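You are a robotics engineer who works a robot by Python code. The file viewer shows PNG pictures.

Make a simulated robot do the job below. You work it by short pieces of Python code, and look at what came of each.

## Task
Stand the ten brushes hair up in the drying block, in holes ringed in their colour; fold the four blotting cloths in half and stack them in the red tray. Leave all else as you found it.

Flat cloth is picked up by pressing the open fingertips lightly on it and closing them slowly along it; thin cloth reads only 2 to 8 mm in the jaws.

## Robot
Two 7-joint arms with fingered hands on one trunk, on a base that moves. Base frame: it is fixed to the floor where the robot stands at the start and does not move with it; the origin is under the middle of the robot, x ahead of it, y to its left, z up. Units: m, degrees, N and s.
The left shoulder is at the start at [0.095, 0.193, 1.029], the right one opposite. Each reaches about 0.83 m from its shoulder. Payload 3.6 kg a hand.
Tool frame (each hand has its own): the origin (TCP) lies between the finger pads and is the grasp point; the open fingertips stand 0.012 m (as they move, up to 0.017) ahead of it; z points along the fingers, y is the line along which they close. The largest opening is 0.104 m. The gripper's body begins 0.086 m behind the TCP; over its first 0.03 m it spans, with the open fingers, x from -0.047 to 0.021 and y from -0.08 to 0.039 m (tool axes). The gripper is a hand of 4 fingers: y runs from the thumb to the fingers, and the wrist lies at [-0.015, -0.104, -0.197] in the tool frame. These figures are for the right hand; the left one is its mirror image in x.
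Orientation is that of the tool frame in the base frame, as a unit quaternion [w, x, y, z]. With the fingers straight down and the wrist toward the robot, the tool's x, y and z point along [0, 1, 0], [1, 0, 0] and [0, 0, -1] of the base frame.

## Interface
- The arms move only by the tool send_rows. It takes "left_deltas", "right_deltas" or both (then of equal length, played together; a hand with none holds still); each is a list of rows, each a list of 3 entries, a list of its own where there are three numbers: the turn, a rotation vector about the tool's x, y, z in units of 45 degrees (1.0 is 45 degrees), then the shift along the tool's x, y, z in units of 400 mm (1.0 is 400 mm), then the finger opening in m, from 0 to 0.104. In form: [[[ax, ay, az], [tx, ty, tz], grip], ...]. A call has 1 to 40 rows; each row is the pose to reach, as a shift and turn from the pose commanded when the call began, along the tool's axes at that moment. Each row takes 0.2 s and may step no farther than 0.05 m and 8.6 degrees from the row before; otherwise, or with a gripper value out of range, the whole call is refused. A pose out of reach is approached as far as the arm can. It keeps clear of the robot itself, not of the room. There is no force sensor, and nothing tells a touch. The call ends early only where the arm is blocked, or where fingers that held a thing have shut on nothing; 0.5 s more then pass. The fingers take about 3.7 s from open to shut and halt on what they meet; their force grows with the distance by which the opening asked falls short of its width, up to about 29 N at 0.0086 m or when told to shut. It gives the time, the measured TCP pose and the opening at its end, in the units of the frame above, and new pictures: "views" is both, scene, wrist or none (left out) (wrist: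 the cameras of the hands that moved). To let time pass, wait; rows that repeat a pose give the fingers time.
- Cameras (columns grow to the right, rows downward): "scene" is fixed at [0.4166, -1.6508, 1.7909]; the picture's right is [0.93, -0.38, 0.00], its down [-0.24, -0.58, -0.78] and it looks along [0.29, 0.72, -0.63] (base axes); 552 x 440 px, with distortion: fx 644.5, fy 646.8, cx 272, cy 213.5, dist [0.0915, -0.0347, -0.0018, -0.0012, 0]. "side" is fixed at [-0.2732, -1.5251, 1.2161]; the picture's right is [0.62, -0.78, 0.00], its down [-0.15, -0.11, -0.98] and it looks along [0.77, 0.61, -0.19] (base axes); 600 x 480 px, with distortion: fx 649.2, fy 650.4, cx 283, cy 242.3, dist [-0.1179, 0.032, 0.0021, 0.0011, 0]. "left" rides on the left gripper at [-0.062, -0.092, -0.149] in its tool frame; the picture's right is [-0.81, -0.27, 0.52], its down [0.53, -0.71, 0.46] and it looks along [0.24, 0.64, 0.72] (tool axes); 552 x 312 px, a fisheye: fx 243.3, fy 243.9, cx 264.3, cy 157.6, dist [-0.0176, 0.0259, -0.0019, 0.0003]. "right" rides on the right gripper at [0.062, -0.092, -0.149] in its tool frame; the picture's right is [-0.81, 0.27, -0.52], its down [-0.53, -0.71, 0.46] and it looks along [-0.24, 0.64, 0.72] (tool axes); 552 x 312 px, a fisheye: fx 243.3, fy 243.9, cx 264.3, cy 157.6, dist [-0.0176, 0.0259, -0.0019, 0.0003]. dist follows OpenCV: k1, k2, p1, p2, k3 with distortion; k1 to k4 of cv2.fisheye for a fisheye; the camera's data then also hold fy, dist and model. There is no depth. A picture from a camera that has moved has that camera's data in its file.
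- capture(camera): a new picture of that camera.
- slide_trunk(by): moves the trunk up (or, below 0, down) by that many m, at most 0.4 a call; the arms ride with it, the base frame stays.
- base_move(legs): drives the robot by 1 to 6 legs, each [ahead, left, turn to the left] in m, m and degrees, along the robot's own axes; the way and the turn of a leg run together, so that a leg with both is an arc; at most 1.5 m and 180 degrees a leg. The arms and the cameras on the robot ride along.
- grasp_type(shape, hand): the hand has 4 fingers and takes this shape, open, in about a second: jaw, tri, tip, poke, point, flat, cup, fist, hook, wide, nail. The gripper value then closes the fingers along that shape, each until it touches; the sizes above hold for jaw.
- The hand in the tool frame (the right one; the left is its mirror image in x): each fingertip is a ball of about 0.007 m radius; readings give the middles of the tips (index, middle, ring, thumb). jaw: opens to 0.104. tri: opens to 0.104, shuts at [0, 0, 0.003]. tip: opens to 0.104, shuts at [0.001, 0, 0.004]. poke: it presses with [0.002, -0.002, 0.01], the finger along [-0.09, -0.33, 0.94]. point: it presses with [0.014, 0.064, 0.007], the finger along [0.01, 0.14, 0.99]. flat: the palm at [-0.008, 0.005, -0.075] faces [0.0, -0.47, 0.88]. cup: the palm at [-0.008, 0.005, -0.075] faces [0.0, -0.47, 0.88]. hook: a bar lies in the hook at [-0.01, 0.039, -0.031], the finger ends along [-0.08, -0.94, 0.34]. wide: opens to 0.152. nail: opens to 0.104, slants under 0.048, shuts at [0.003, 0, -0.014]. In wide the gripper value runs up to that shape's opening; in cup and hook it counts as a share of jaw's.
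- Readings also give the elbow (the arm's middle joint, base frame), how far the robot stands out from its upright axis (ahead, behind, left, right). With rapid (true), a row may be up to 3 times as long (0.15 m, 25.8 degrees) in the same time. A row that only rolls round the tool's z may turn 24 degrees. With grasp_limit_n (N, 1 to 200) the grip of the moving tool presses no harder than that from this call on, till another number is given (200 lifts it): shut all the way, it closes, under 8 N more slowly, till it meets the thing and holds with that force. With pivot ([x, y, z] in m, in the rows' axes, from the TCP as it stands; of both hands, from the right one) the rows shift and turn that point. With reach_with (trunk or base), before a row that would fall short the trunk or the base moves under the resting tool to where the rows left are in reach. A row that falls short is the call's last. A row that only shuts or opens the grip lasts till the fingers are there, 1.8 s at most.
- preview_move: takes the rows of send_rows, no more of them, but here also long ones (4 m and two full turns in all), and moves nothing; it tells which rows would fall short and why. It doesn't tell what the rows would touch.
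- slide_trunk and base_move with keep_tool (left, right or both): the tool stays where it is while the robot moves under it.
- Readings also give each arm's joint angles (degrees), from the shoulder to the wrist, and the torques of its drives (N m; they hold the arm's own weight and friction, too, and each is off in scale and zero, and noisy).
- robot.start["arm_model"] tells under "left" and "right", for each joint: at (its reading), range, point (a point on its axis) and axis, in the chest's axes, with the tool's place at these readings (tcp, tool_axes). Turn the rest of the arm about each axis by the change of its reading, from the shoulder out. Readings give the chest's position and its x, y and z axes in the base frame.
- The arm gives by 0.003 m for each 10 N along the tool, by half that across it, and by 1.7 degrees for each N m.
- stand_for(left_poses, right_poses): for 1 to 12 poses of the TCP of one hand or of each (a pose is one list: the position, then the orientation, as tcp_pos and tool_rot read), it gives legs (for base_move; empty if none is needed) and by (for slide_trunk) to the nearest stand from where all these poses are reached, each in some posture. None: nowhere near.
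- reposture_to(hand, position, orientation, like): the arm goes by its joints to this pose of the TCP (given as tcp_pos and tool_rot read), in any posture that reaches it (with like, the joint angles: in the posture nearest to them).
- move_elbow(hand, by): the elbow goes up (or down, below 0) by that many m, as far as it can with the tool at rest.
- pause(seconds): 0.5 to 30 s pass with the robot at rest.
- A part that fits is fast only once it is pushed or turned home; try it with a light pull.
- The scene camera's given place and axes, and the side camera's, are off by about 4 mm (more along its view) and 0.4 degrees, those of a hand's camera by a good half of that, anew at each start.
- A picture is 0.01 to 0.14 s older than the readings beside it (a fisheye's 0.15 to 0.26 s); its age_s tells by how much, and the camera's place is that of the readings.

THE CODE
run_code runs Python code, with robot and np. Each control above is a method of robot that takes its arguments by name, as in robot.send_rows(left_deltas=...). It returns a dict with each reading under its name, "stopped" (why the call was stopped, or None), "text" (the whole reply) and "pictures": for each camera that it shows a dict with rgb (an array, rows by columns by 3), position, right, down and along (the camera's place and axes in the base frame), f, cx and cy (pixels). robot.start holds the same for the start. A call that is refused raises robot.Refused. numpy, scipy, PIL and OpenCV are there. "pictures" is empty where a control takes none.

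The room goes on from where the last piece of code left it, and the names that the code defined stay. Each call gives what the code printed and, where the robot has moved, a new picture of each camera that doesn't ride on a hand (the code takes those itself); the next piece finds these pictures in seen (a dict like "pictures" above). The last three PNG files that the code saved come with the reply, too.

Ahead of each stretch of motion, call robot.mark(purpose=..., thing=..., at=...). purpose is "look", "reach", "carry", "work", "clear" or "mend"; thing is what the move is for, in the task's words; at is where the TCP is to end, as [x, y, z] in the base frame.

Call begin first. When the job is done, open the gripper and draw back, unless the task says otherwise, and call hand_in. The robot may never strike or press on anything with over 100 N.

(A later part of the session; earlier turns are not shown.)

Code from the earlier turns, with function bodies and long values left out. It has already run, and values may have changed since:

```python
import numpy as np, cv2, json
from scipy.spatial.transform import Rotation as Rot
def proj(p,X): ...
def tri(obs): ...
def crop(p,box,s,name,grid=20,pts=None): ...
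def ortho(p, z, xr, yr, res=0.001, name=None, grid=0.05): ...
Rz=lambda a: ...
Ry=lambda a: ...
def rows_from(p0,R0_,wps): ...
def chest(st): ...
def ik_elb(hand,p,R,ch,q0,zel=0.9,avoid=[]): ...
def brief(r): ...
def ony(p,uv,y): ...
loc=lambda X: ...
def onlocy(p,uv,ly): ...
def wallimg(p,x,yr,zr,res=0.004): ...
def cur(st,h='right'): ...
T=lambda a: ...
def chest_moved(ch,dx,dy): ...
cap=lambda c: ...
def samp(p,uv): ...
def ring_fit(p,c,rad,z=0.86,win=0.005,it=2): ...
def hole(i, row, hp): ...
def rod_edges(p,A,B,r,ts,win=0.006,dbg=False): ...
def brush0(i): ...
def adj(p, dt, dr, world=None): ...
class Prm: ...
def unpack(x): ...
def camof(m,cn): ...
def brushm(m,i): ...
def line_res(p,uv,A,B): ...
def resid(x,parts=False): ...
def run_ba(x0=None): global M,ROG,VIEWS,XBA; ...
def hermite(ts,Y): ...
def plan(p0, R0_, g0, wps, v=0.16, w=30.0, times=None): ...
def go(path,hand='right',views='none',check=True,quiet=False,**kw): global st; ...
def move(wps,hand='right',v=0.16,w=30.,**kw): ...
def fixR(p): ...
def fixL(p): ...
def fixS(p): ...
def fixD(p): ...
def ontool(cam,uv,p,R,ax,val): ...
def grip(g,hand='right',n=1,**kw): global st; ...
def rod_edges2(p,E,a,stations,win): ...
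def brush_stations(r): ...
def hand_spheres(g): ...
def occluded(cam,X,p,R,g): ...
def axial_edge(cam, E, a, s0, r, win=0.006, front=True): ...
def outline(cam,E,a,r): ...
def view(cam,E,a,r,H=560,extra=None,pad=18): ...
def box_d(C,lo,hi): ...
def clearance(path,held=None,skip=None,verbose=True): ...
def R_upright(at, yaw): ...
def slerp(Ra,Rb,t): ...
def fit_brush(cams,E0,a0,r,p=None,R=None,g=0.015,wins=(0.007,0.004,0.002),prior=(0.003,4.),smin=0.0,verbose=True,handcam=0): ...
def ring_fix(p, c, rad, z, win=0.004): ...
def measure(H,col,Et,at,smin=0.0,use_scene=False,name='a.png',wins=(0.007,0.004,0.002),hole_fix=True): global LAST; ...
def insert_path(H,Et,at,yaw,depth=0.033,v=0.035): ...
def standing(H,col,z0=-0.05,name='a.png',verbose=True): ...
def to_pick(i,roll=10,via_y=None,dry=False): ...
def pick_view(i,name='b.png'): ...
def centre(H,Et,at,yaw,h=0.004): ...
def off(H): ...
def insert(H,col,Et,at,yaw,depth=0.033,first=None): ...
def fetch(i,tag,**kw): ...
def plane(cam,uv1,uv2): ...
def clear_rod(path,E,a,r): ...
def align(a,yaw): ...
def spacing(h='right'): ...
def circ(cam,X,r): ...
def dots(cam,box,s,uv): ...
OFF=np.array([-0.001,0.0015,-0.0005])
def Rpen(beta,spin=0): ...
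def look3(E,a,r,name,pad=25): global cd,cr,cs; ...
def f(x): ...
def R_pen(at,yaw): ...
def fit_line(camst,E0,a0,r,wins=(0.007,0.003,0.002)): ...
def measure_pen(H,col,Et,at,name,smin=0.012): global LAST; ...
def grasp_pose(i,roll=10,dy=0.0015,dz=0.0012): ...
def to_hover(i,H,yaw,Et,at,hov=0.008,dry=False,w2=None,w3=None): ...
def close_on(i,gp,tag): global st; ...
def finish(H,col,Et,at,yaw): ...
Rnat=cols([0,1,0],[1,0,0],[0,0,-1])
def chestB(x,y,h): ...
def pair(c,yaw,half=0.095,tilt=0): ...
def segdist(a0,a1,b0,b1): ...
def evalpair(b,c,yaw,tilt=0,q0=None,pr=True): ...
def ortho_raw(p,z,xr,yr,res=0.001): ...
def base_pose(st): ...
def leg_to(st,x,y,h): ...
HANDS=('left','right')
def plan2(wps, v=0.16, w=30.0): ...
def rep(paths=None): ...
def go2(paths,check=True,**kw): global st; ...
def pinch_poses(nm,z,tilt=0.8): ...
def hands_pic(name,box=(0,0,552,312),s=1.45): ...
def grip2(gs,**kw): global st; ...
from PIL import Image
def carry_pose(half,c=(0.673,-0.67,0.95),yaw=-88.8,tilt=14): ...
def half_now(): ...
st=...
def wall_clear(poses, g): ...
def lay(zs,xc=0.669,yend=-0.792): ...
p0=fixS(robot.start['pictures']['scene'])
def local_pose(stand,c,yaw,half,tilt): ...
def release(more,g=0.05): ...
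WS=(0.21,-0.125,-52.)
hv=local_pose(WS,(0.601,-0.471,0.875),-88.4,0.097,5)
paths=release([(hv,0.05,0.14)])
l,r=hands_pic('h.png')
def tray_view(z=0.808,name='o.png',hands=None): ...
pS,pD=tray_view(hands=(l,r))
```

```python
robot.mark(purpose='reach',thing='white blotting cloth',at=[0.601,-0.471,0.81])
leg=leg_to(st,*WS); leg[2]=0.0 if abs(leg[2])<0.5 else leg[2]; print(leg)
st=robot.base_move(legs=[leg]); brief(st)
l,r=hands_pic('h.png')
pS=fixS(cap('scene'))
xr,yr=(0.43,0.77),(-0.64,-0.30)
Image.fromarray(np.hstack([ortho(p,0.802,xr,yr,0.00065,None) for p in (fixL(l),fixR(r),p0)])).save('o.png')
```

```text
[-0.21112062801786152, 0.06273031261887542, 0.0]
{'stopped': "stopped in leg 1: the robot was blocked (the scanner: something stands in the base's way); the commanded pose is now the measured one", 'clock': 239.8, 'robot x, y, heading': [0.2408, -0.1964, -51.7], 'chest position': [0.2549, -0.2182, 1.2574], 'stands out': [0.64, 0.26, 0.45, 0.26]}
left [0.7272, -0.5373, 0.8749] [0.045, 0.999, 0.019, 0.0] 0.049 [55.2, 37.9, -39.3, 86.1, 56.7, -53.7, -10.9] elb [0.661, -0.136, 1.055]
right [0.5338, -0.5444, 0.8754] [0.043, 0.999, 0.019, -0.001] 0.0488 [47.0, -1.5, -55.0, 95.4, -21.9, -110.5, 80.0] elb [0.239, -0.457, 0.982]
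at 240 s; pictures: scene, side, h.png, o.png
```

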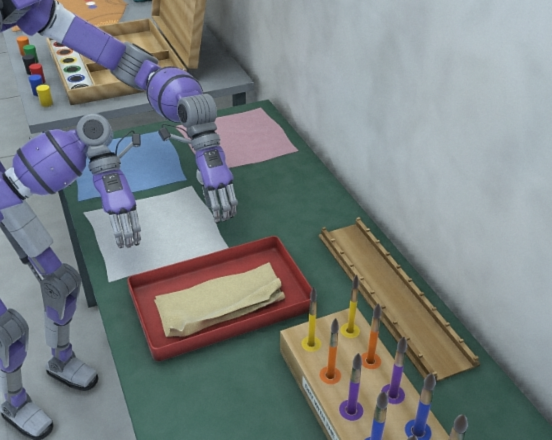

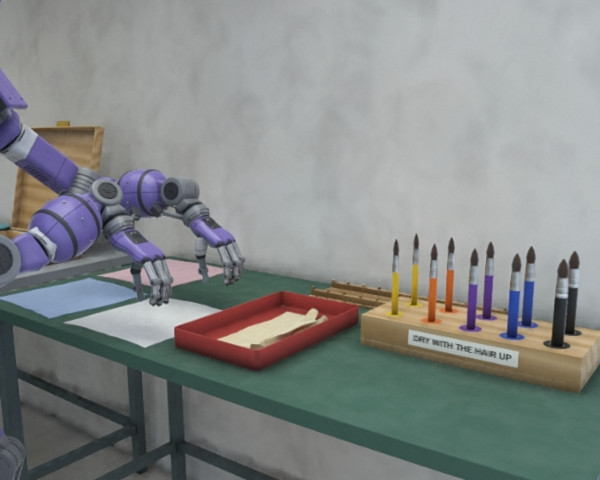

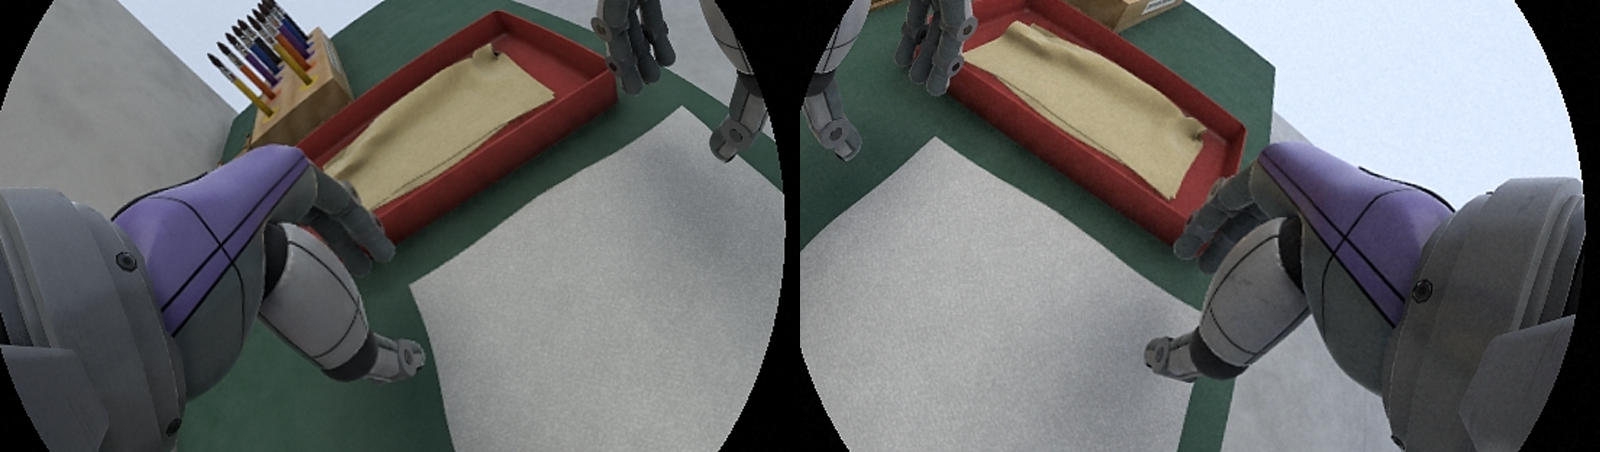

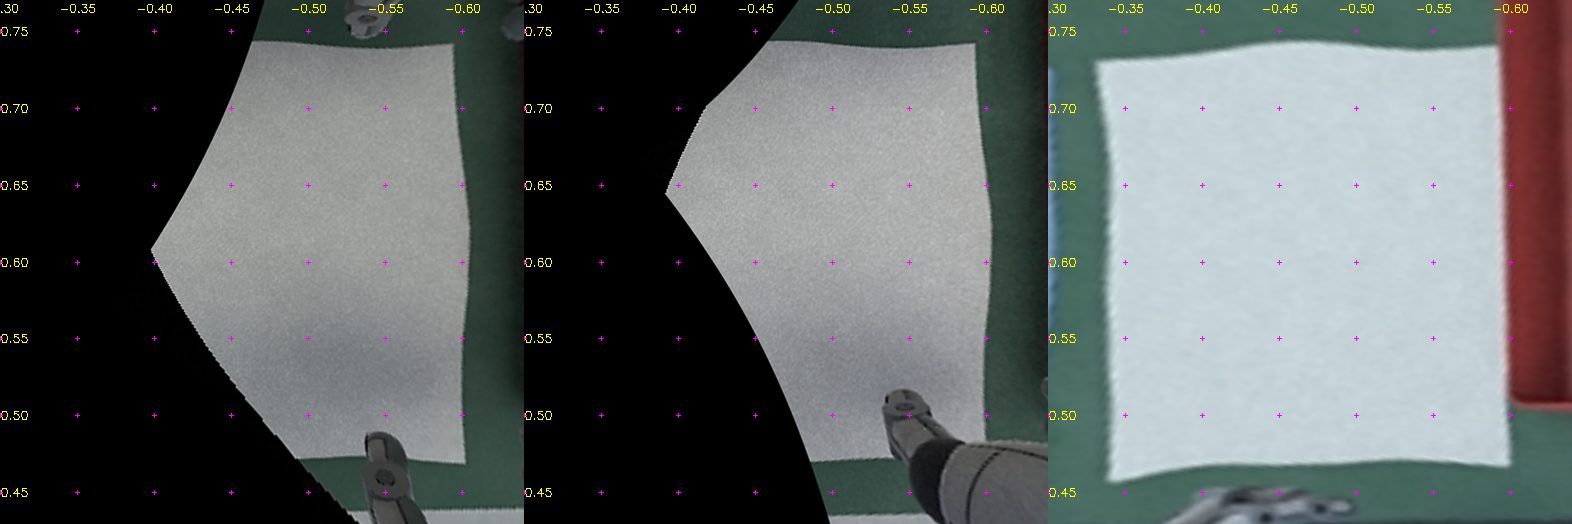

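```python
print(st['text'][:600])
(bx,by),bh=base_pose(st); print(bx,by,bh)
# middle line of the white cloth: left edge from the scene picture, right edge from the hand cameras
def edge_y(p,x,y0,y1):
    ys=np.arange(y0,y1,0.0005*np.sign(y1-y0)); v=0
    for dx in np.linspace(-0.02,0.02,9):
        uv=proj(p,np.c_[np.full(len(ys),x+dx),ys,np.full(len(ys),0.802)]).astype(np.float32)
        v=v+cv2.remap(p['rgb'].astype(np.float32),uv[:,0][None],uv[:,1][None],cv2.INTER_LINEAR)[0][:,0]
    mid=(v[:8].mean()+v[-8:].mean())/2; i=np.argmax((v-mid)*np.sign(v[0]-mid)<0); return ys[i]
for x in (0.705,0.60,0.51):
    a=edge_y(p0,x,-0.36,-0.318); b=edge_y(fixL(l),x,-0.58,-0.62); c=edge_y(fixR(r),x,-0.58,-0.62) if x>0.55 else np.nan; print(x,a,b,c,(a+b)/2)
q={h:st[h+'_joint angles'] for h in HANDS}
q=evalpair((bx,by,bh),(0.605,-0.469,0.81),-88.6,tilt=0.8,q0=q)
q=evalpair((bx,by,bh),(0.61,-0.50,0.88),-88.6,tilt=8,q0=q)
q=evalpair((bx,by,bh),(0.625,-0.545,0.95),-88.6,tilt=14,q0=q)
ps=pair((0.605,-0.469,0.8095),-88.6,half=0.099,tilt=0.8)
paths=plan2([(ps,0.04,0.08)])
print(robot.preview_move(**{h+'_deltas':rows_from(*cur(st,h),paths[h]) for h in HANDS})['text'])
```

```text
clock: 239.8
left_tcp_pos: [0.7272, -0.5373, 0.8749]
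left_tool_rot: [0.045, 0.999, 0.019, 0.0]
left_opening: 0.049
left_shape: jaw
left_fingertips: [[-0.0062, 0.0315, 0.0041], [0.0107, 0.0315, 0.0038], [0.0282, 0.0328, -0.0006], [0.0001, -0.0335, 0.0032]]
left_joint angles: [55.2, 37.9, -39.3, 86.1, 56.7, -53.7, -10.9]
left_joint torques: [14.69, 4.4, 6.21, 2.73, 0.16, 0.71, 0.26]
left_elbow: [0.661, -0.136, 1.055]
right_tcp_pos: [0.5338, -0.5444, 0.8754]
right_tool_rot: [0.043, 0.999, 0.019, -0.001]
right_opening: 0.0488
right_shape: jaw
right_fingertips: [[0.0062, 0.032, 0.0044], [-0.0107, 0
0.23793045453642434 -0.19668734031413973 -51.733033095042565
0.705 -0.33399999999999996 -0.5964999999999981 -0.5949999999999983 -0.46524999999999905
0.6 -0.33849999999999997 -0.6044999999999973 -0.6034999999999974 -0.4714999999999986
0.51 -0.33999999999999997 -0.6004999999999977 nan -0.47024999999999884
(np.float64(0.23793045453642434), np.float64(-0.19668734031413973), np.float64(-51.733033095042565)) (0.605, -0.469, 0.81) -88.6 fore dist 0.22
     left [ 47.  47. -47.  93.  55. -46.  -6.] e 0.000 elb [ 0.66 -0.08  1.06] mg 51
     right [  27.   -9.  -49.   95.  -39. -101.   77.] e 0.000 elb [ 0.21 -0.35  0.95] mg 14
(np.float64(0.23793045453642434), np.float64(-0.19668734031413973), np.float64(-51.733033095042565)) (0.61, -0.5, 0.88) -88.6 fore dist 0.22
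     left [ 52.  49. -45.  99.  58. -45.  -3.] e 0.000 elb [ 0.68 -0.08  1.08] mg 45
     right [  27.  -14.  -45.  101.  -51. -103.   65.] e 0.000 elb [ 0.23 -0.34  0.96] mg 9
(np.float64(0.23793045453642434), np.float64(-0.19668734031413973), np.float64(-51.733033095042565)) (0.625, -0.545, 0.95) -88.6 fore dist 0.22
     left [ 59.  47. -43.  97.  62. -47.  -4.] e 0.000 elb [ 0.69 -0.11  1.09] mg 47
     right [  35.  -16.  -42.  103.  -54. -105.   57.] e 0.000 elb [ 0.26 -0.36  0.97] mg 7
every row is in reach
left fingertips at the last pose, as now bent (base frame): [[0.699, -0.499, 0.806], [0.716, -0.498, 0.806], [0.732, -0.499, 0.81], [0.703, -0.434, 0.806]]
right fingertips at the last pose, as now bent (base frame): [[0.513, -0.503, 0.806], [0.496, -0.504, 0.806], [0.48, -0.505, 0.81], [0.505, -0.438, 0.806]]
at 240 s; pictures: scene, side
```

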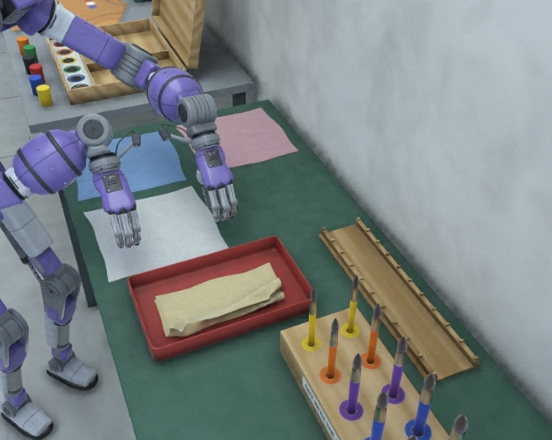

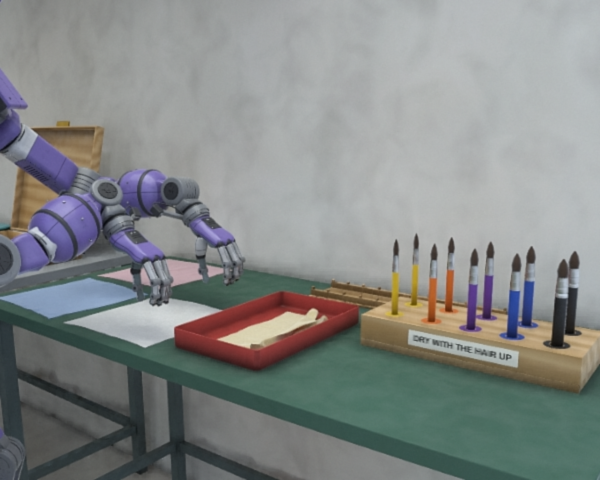

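```python
def pp(a,b,z,tilt=0.8):
    a=np.array(a,float); b=np.array(b,float); d=a-b; yaw=np.degrees(np.arctan2(-d[0],d[1])); R=Rz(yaw)@Ry(-tilt)@Rnat
    return dict(left=(np.r_[a,z]+OFF*[1,1,0],R),right=(np.r_[b,z]+OFF*[1,1,0],R))
A,B=(0.706,-0.4675),(0.508,-0.4725)
robot.mark(purpose='reach',thing='white blotting cloth',at=[0.607,-0.47,0.81])
paths=plan2([(pp(A,B,0.83),0.038,0.11),(pp(A,B,0.8095),0.038,0.04)])
go2(paths)
l,r=hands_pic('h0.png')
```

```text
rows 9 t 242.1 stop None chest [0.2542, -0.2177, 1.2574]
   left [ 0.7052 -0.4667  0.8125] [ 0.2 -0.7  3. ] open 0.0378 q [43.7, 44.2, -39.6, 92.5, 55.0, -49.0, -10.3] elb [0.651, -0.08, 1.044] 
      tips [[-0.0068, 0.0255, 0.0042], [0.0114, 0.0256, 0.0037], [0.0267, 0.027, 0.0002], [-0.0003, -0.0276, 0.0033]]
   right [ 0.5076 -0.4707  0.8125] [0.6 0.3 3. ] open 0.038 q [37.6, -1.4, -61.0, 95.7, -23.5, -108.6, 89.0] elb [0.2099, -0.418, 0.959] 
      tips [[0.0056, 0.0262, 0.0038], [-0.0111, 0.0262, 0.004], [-0.0265, 0.0274, -0.0001], [-0.0008, -0.0272, 0.0022]]
at 242 s; pictures: scene, side, h0.png
```

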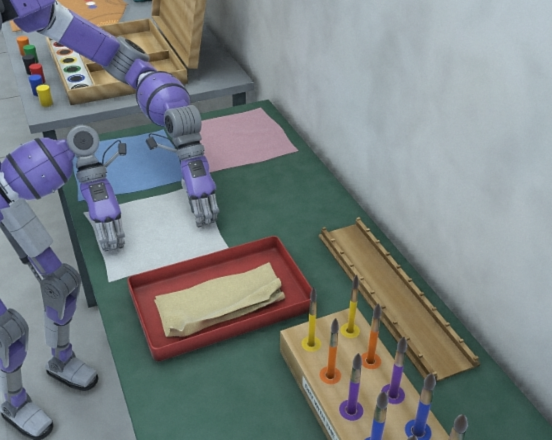

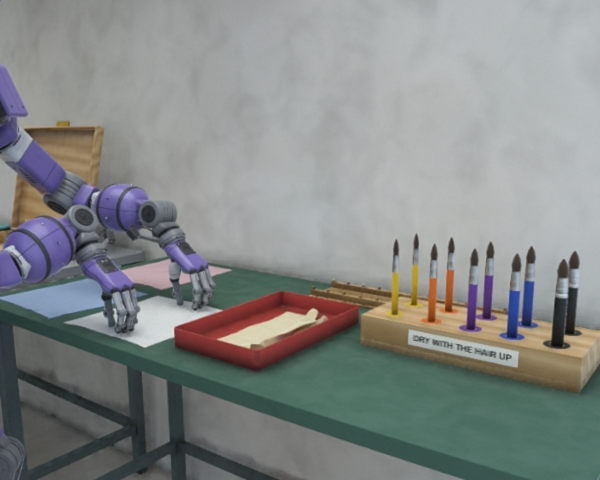

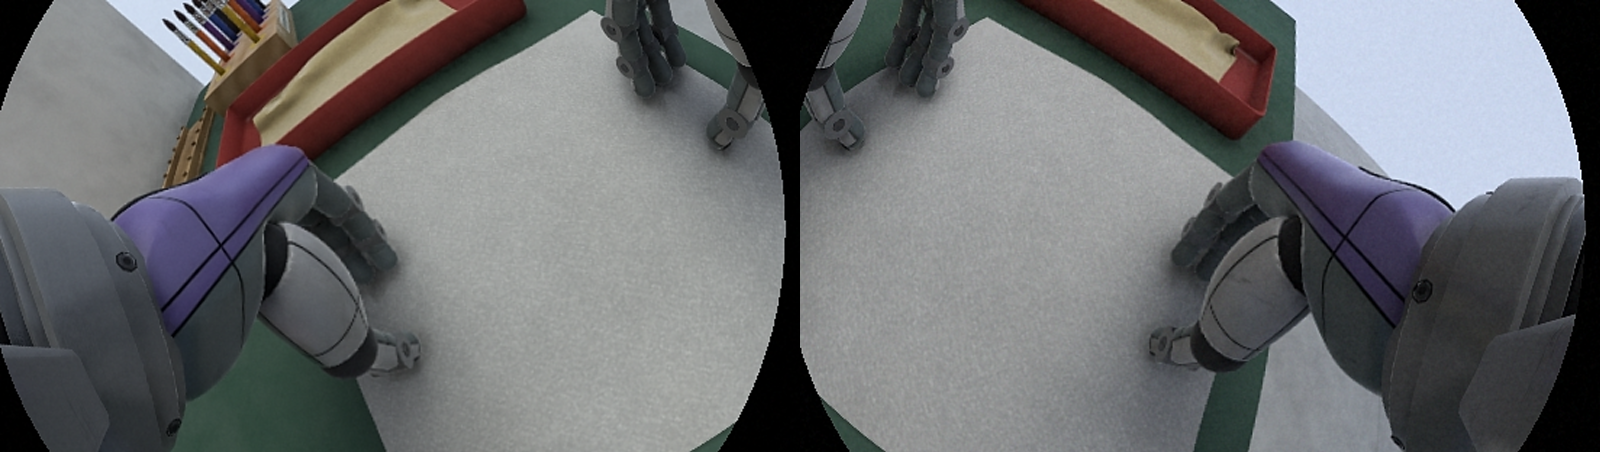

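```python
robot.mark(purpose='work',thing='white blotting cloth',at=[0.607,-0.47,0.812])
grip2([0.029,0.02,0.01,0.0],grasp_limit_n=20)
l,r=hands_pic('h.png')
Image.fromarray(np.hstack([crop(l,(400,10,540,130),5.5,None),crop(r,(0,10,140,130),5.5,None)])).save('z.png')
```

```text
t 244.0 stop None chest [0.2546, -0.2181, 1.2573]
   left [ 0.7052 -0.4661  0.8111]  open 0.01 q [43.5, 44.3, -39.6, 92.5, 55.0, -48.7, -10.4] elb [0.651, -0.079, 1.044] 
      tips [[-0.0053, 0.0087, 0.003], [0.0103, 0.0081, 0.001], [0.0267, 0.0067, 0.0005], [-0.0021, -0.004, 0.0001]]
   right [ 0.5079 -0.4717  0.8119]  open 0.011 q [37.6, -1.4, -61.2, 95.5, -23.8, -108.5, 89.2] elb [0.21, -0.419, 0.959] 
      tips [[0.0059, 0.0107, 0.0023], [-0.0107, 0.0111, 0.002], [-0.0277, 0.0095, -0.0001], [0.0019, -0.0022, -0.0006]]
at 244 s; pictures: scene, side, h.png, z.png
```

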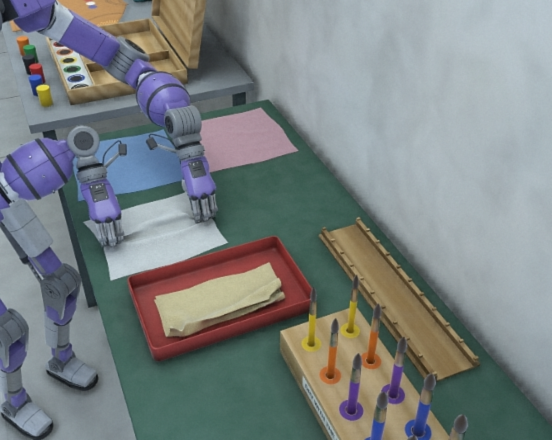

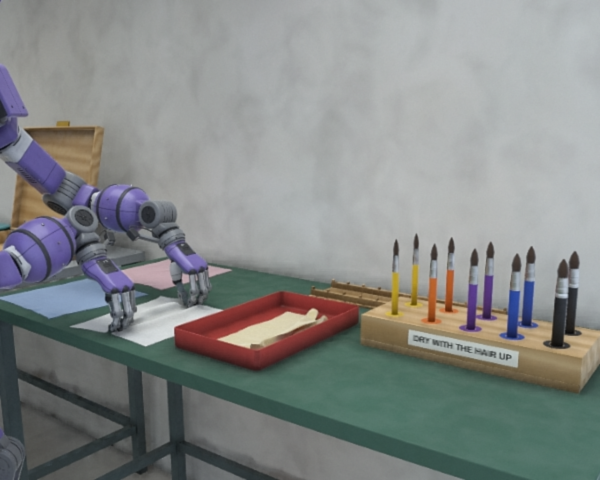

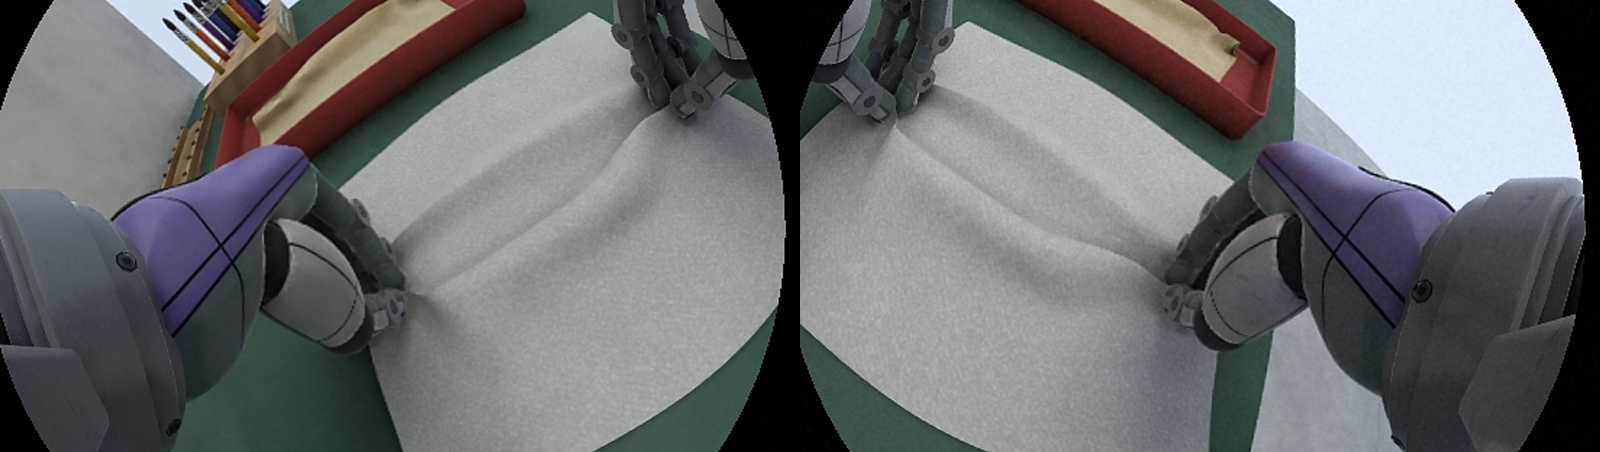

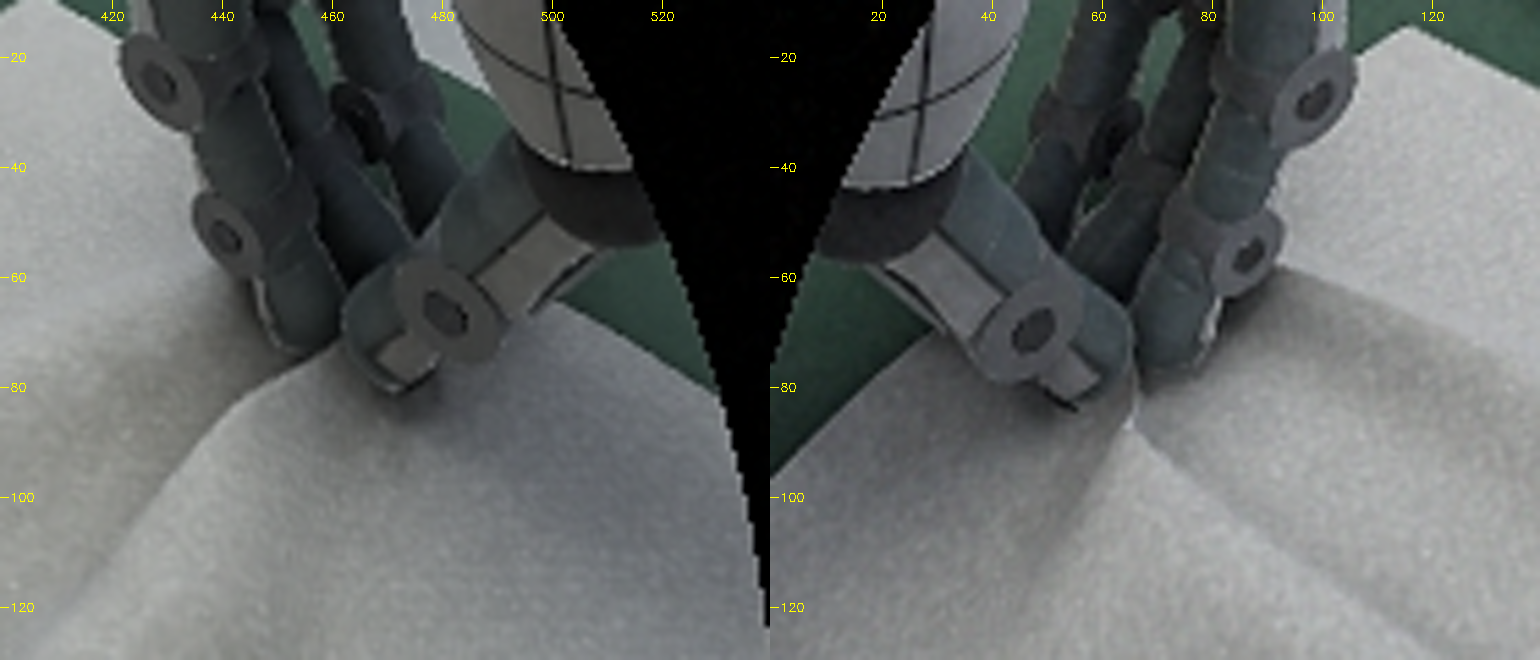

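```python
c=robot.capture(camera='left'); print(c.get('left_opening'),c.get('right_opening'),c.get('left_fingertips'),c.get('right_fingertips'))
now={h:cur(st,h) for h in HANDS}
C=(now['left'][0]+now['right'][0])/2; HF=half_now(); print(C,HF)
robot.mark(purpose='work',thing='white blotting cloth',at=[0.607,-0.472,0.845])
up={h:(now[h][0]+[0,-0.003,0.034],now[h][1]@Rot.from_rotvec([0,0,0]).as_matrix()) for h in HANDS}
up=pair(C+[0,-0.003,0.034],-88.5,half=HF,tilt=4)
go2(plan2([(up,0.0,0.05)]))
l,r=hands_pic('h.png')
```

```text
None None None None
[ 0.6066 -0.4689  0.8115] 0.09869053906023618
rows 5 t 245.9 stop stopped in row 5 (left hand): the held thing left the tool; the commanded pose is now the measured one chest [0.2549, -0.2182, 1.2572]
   left [ 0.7055 -0.4695  0.8444] [ 0.3 -0.2 -1.1] open 0.0 q [43.4, 46.7, -37.4, 97.5, 56.1, -49.6, -8.0] elb [0.657, -0.07, 1.052] 
      tips [[-0.0074, 0.0061, 0.0041], [0.0111, 0.0035, 0.0044], [0.0267, 0.0038, 0.001], [0.0008, 0.0025, 0.0019]]
   right [ 0.5067 -0.4731  0.8432] [-1.2  1.4 -2.3] open 0.0044 q [39.1, -2.0, -62.1, 99.5, -26.4, -113.9, 86.5] elb [0.217, -0.422, 0.962] 
      tips [[0.0066, 0.0059, 0.0028], [-0.0107, 0.0075, 0.0026], [-0.0272, 0.0049, -0.0001], [0.0018, 0.0006, -0.001]]
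Traceback (most recent call last):
  File "code101", line 7, in <module>
    go2(plan2([(up,0.0,0.05)]))
    ~~~^^^^^^^^^^^^^^^^^^^^^^^^
  File "code77", line 36, in go2
    if st['stopped']: raise RuntimeError(st['stopped'])
                      ^^^^^^^^^^^^^^^^^^^^^^^^^^^^^^^^^
RuntimeError: stopped in row 5 (left hand): the held thing left the tool; the commanded pose is now the measured one
at 246 s; pictures: scene, side
```

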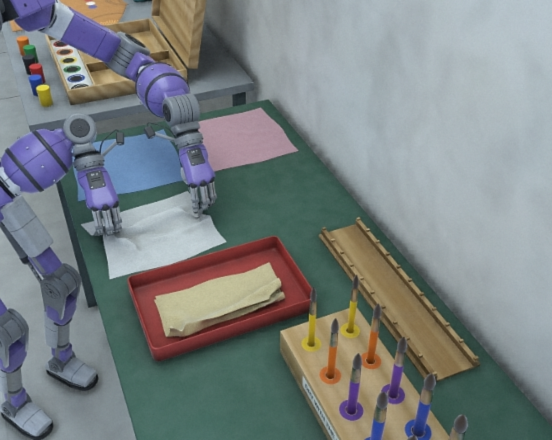

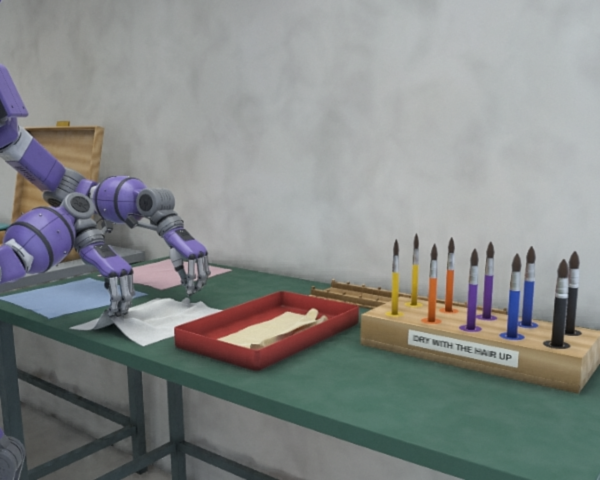

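```python
l,r=hands_pic('h.png')
Image.fromarray(np.hstack([crop(l,(390,10,550,160),4.8,None),crop(r,(0,10,160,160),4.8,None)])).save('z.png')
pS=fixS(cap('scene'))
xr,yr=(0.43,0.77),(-0.64,-0.30)
Image.fromarray(np.hstack([ortho(p,0.802,xr,yr,0.00065,None) for p in (fixL(l),fixR(r),pS)])).save('o.png')
```

```text
at 246 s; pictures: h.png, z.png, o.png
```

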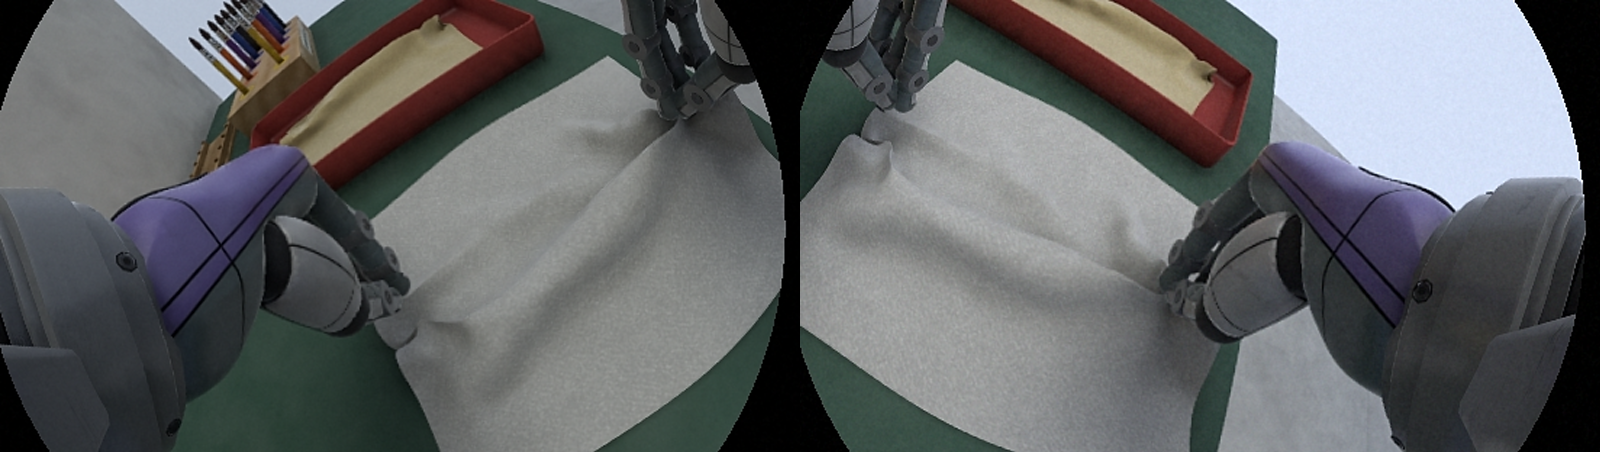

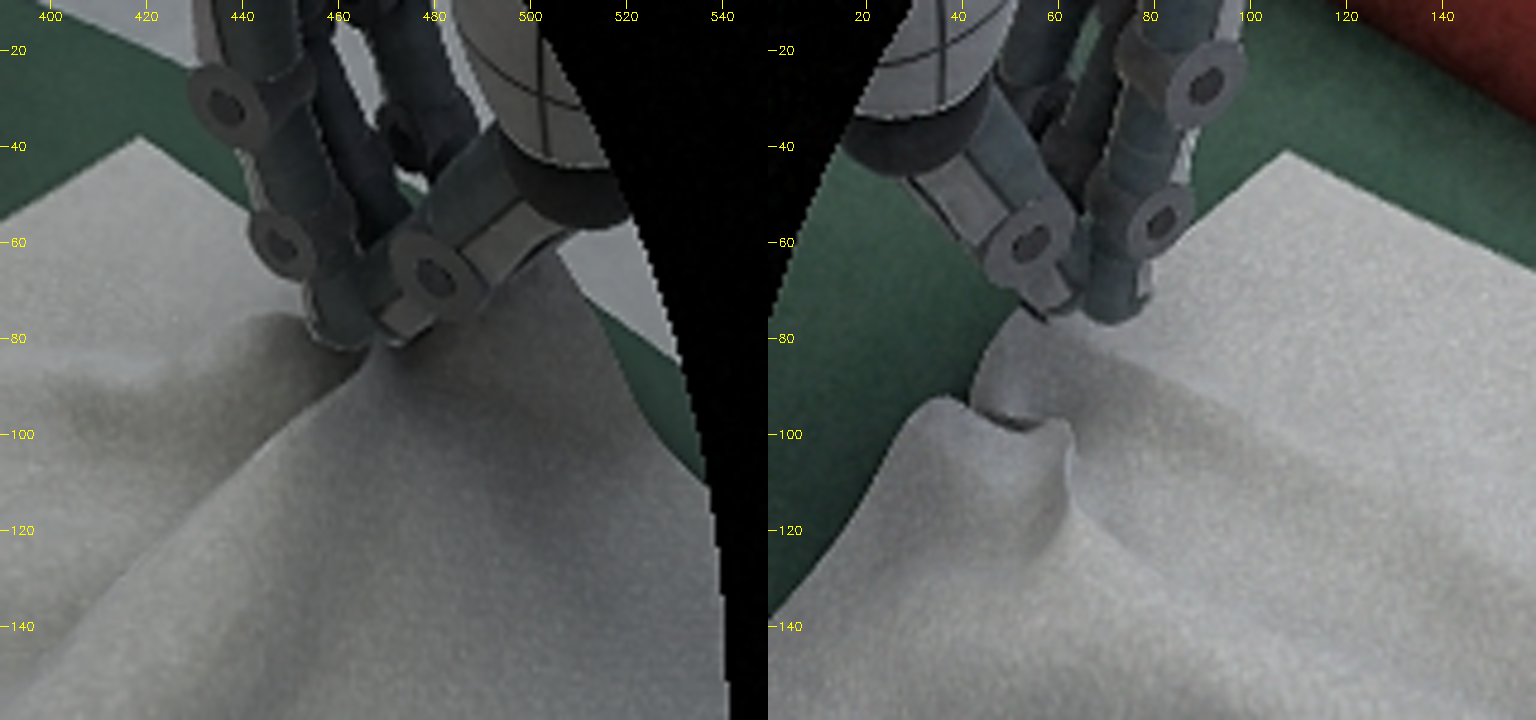

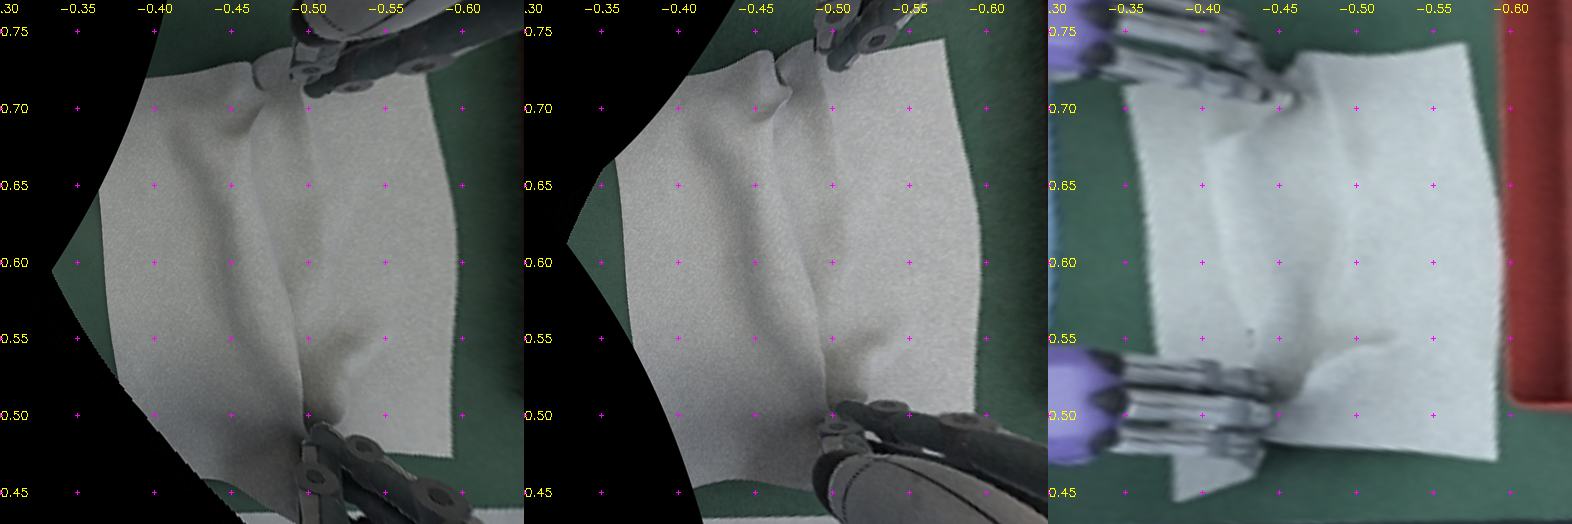

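```python
robot.mark(purpose='mend',thing='white blotting cloth',at=[0.607,-0.47,0.84])
now={h:cur(st,h) for h in HANDS}
ps=pp((0.704,-0.467),(0.508,-0.474),0.838)
P=plan2([(ps,0.056,0.02)])
P={h:P[h]+[P[h][-1]]*5 for h in HANDS}
go2(P)
l,r=hands_pic('h.png')
pS=fixS(cap('scene'))
Image.fromarray(np.hstack([ortho(p,0.802,xr,yr,0.00065,None) for p in (fixL(l),fixR(r),pS)])).save('o.png')
```

```text
rows 9 t 248.2 stop None chest [0.255, -0.2184, 1.2569]
   left [ 0.7029 -0.4658  0.8379] [-0.1 -0.3 -0.1] open 0.0554 q [44.2, 46.0, -38.3, 97.2, 54.6, -52.3, -6.3] elb [0.657, -0.074, 1.051] 
      tips [[-0.0059, 0.035, 0.0039], [0.0109, 0.0351, 0.0042], [0.0277, 0.0343, 0.0], [-0.0002, -0.0356, 0.003]]
   right [ 0.5071 -0.4725  0.8383] [0.1 0.  0.3] open 0.0556 q [39.8, -1.1, -61.5, 99.7, -22.4, -113.3, 87.1] elb [0.215, -0.428, 0.963] 
      tips [[0.0063, 0.0353, 0.0045], [-0.0105, 0.0345, 0.0046], [-0.0279, 0.0354, 0.0001], [-0.0005, -0.0354, 0.0024]]
at 248 s; pictures: scene, side, h.png, o.png
```

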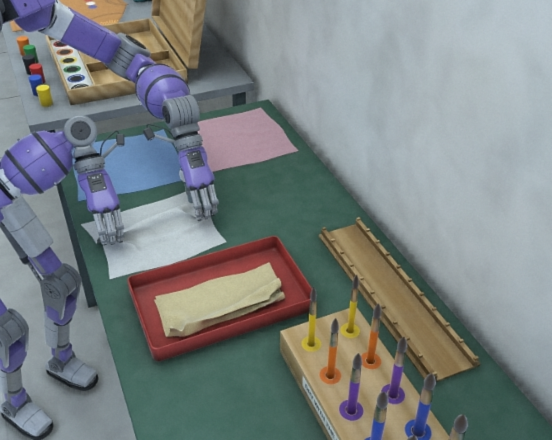

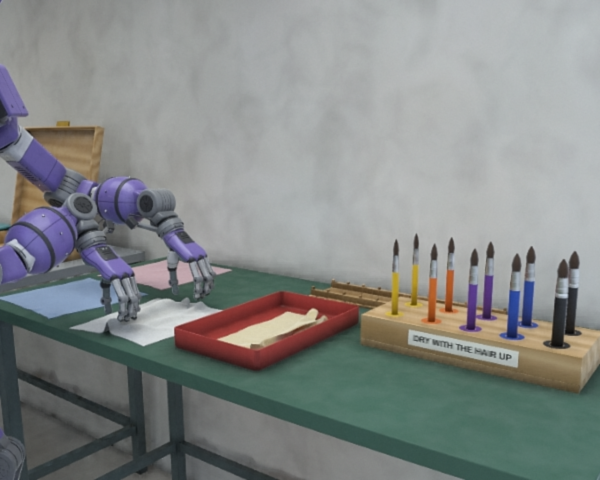

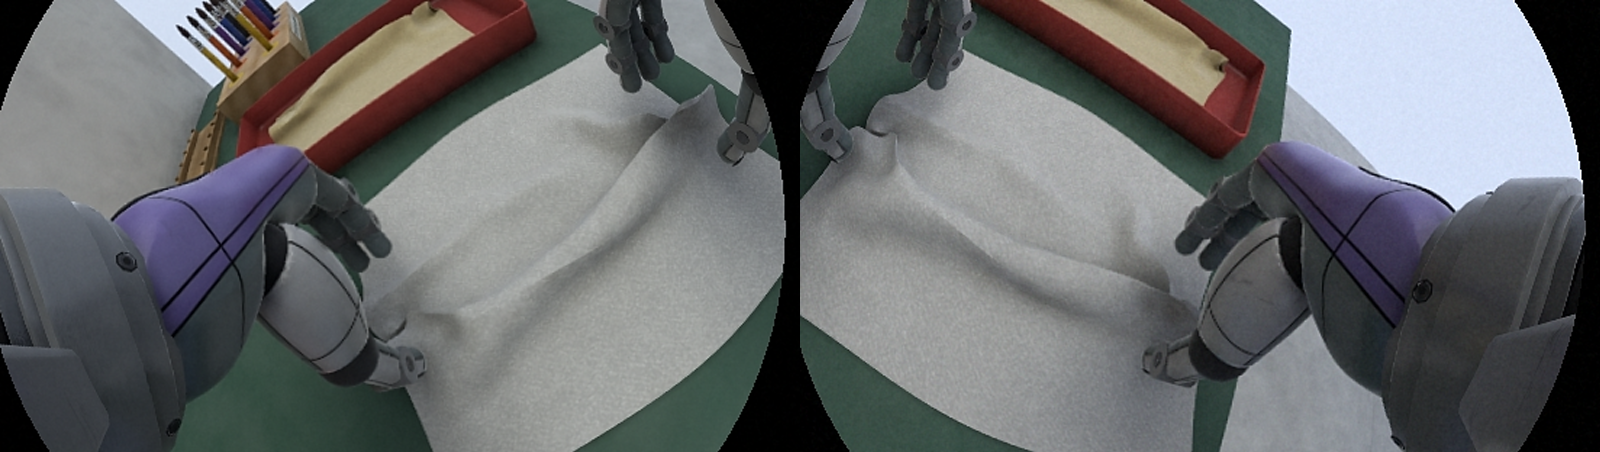

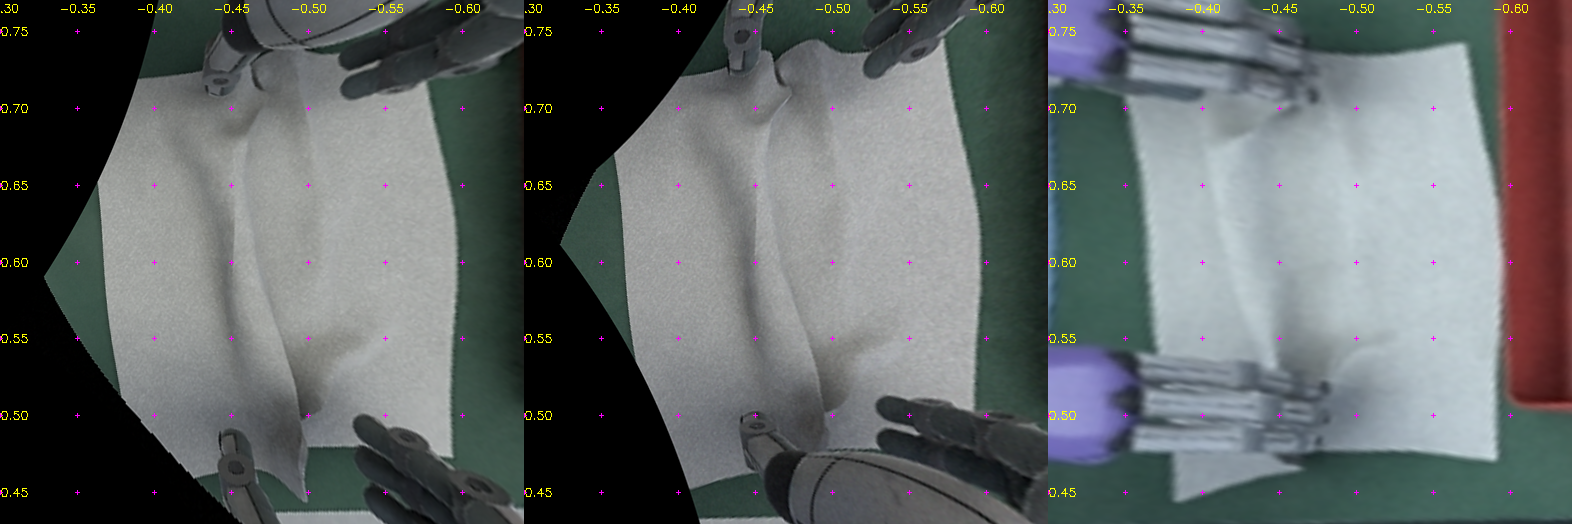

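```python
A,B=(0.699,-0.468),(0.512,-0.4885)
robot.mark(purpose='mend',thing='white blotting cloth',at=[0.605,-0.478,0.812])
go2(plan2([(pp(A,B,0.826),0.06,0.04),(pp(A,B,0.8095),0.06,0.04)]))
l0,r0=hands_pic('h0.png')
robot.mark(purpose='work',thing='white blotting cloth',at=[0.605,-0.478,0.812])
grip2([0.05,0.04,0.03,0.02,0.01,0.0,0.0,0.0],grasp_limit_n=20)
l,r=hands_pic('h.png')
pS=fixS(cap('scene'))
Image.fromarray(np.hstack([ortho(p,0.802,xr,yr,0.00065,None) for p in (fixL(l),fixR(r),pS)])).save('o.png')
Image.fromarray(np.hstack([crop(l,(390,10,550,160),4.8,None),crop(r,(0,10,160,160),4.8,None)])).save('z.png')
```

```text
rows 6 t 249.9 stop None chest [0.2543, -0.2179, 1.2571]
   left [ 0.6978 -0.467   0.8122] [-0.2 -0.5  2.7] open 0.0584 q [41.9, 43.4, -38.7, 95.6, 47.6, -50.4, -1.1] elb [0.645, -0.077, 1.038] 
      tips [[-0.0061, 0.0373, 0.0036], [0.0116, 0.0367, 0.0035], [0.0278, 0.037, -0.0001], [0.0005, -0.0393, 0.0024]]
   right [ 0.5112 -0.4874  0.8122] [ 0.2 -0.4  2.7] open 0.0592 q [39.4, 1.6, -60.9, 96.9, -20.3, -105.0, 85.9] elb [0.203, -0.436, 0.961] 
      tips [[0.0062, 0.0368, 0.0042], [-0.0109, 0.036, 0.0038], [-0.0282, 0.0368, 0.0003], [0.0, -0.0382, 0.0037]]
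t 254.3 stop None chest [0.2543, -0.2183, 1.2569]
   left [ 0.698  -0.4677  0.8125]  open 0.0086 q [41.8, 43.4, -38.6, 95.7, 47.7, -50.2, -1.1] elb [0.645, -0.077, 1.038] 
      tips [[-0.0059, 0.0109, 0.0028], [0.0109, 0.01, 0.0022], [0.0278, 0.0061, 0.0001], [-0.002, -0.003, 0.0002]]
   right [ 0.5111 -0.4878  0.8118]  open 0.0062 q [39.3, 1.6, -61.0, 96.9, -20.6, -105.0, 86.1] elb [0.202, -0.436, 0.961] 
      tips [[0.0061, 0.0103, 0.0043], [-0.0111, 0.0062, 0.002], [-0.0283, 0.0055, 0.0002], [0.0014, -0.0027, 0.0006]]
at 255 s; pictures: scene, side, h.png, o.png, z.png
```

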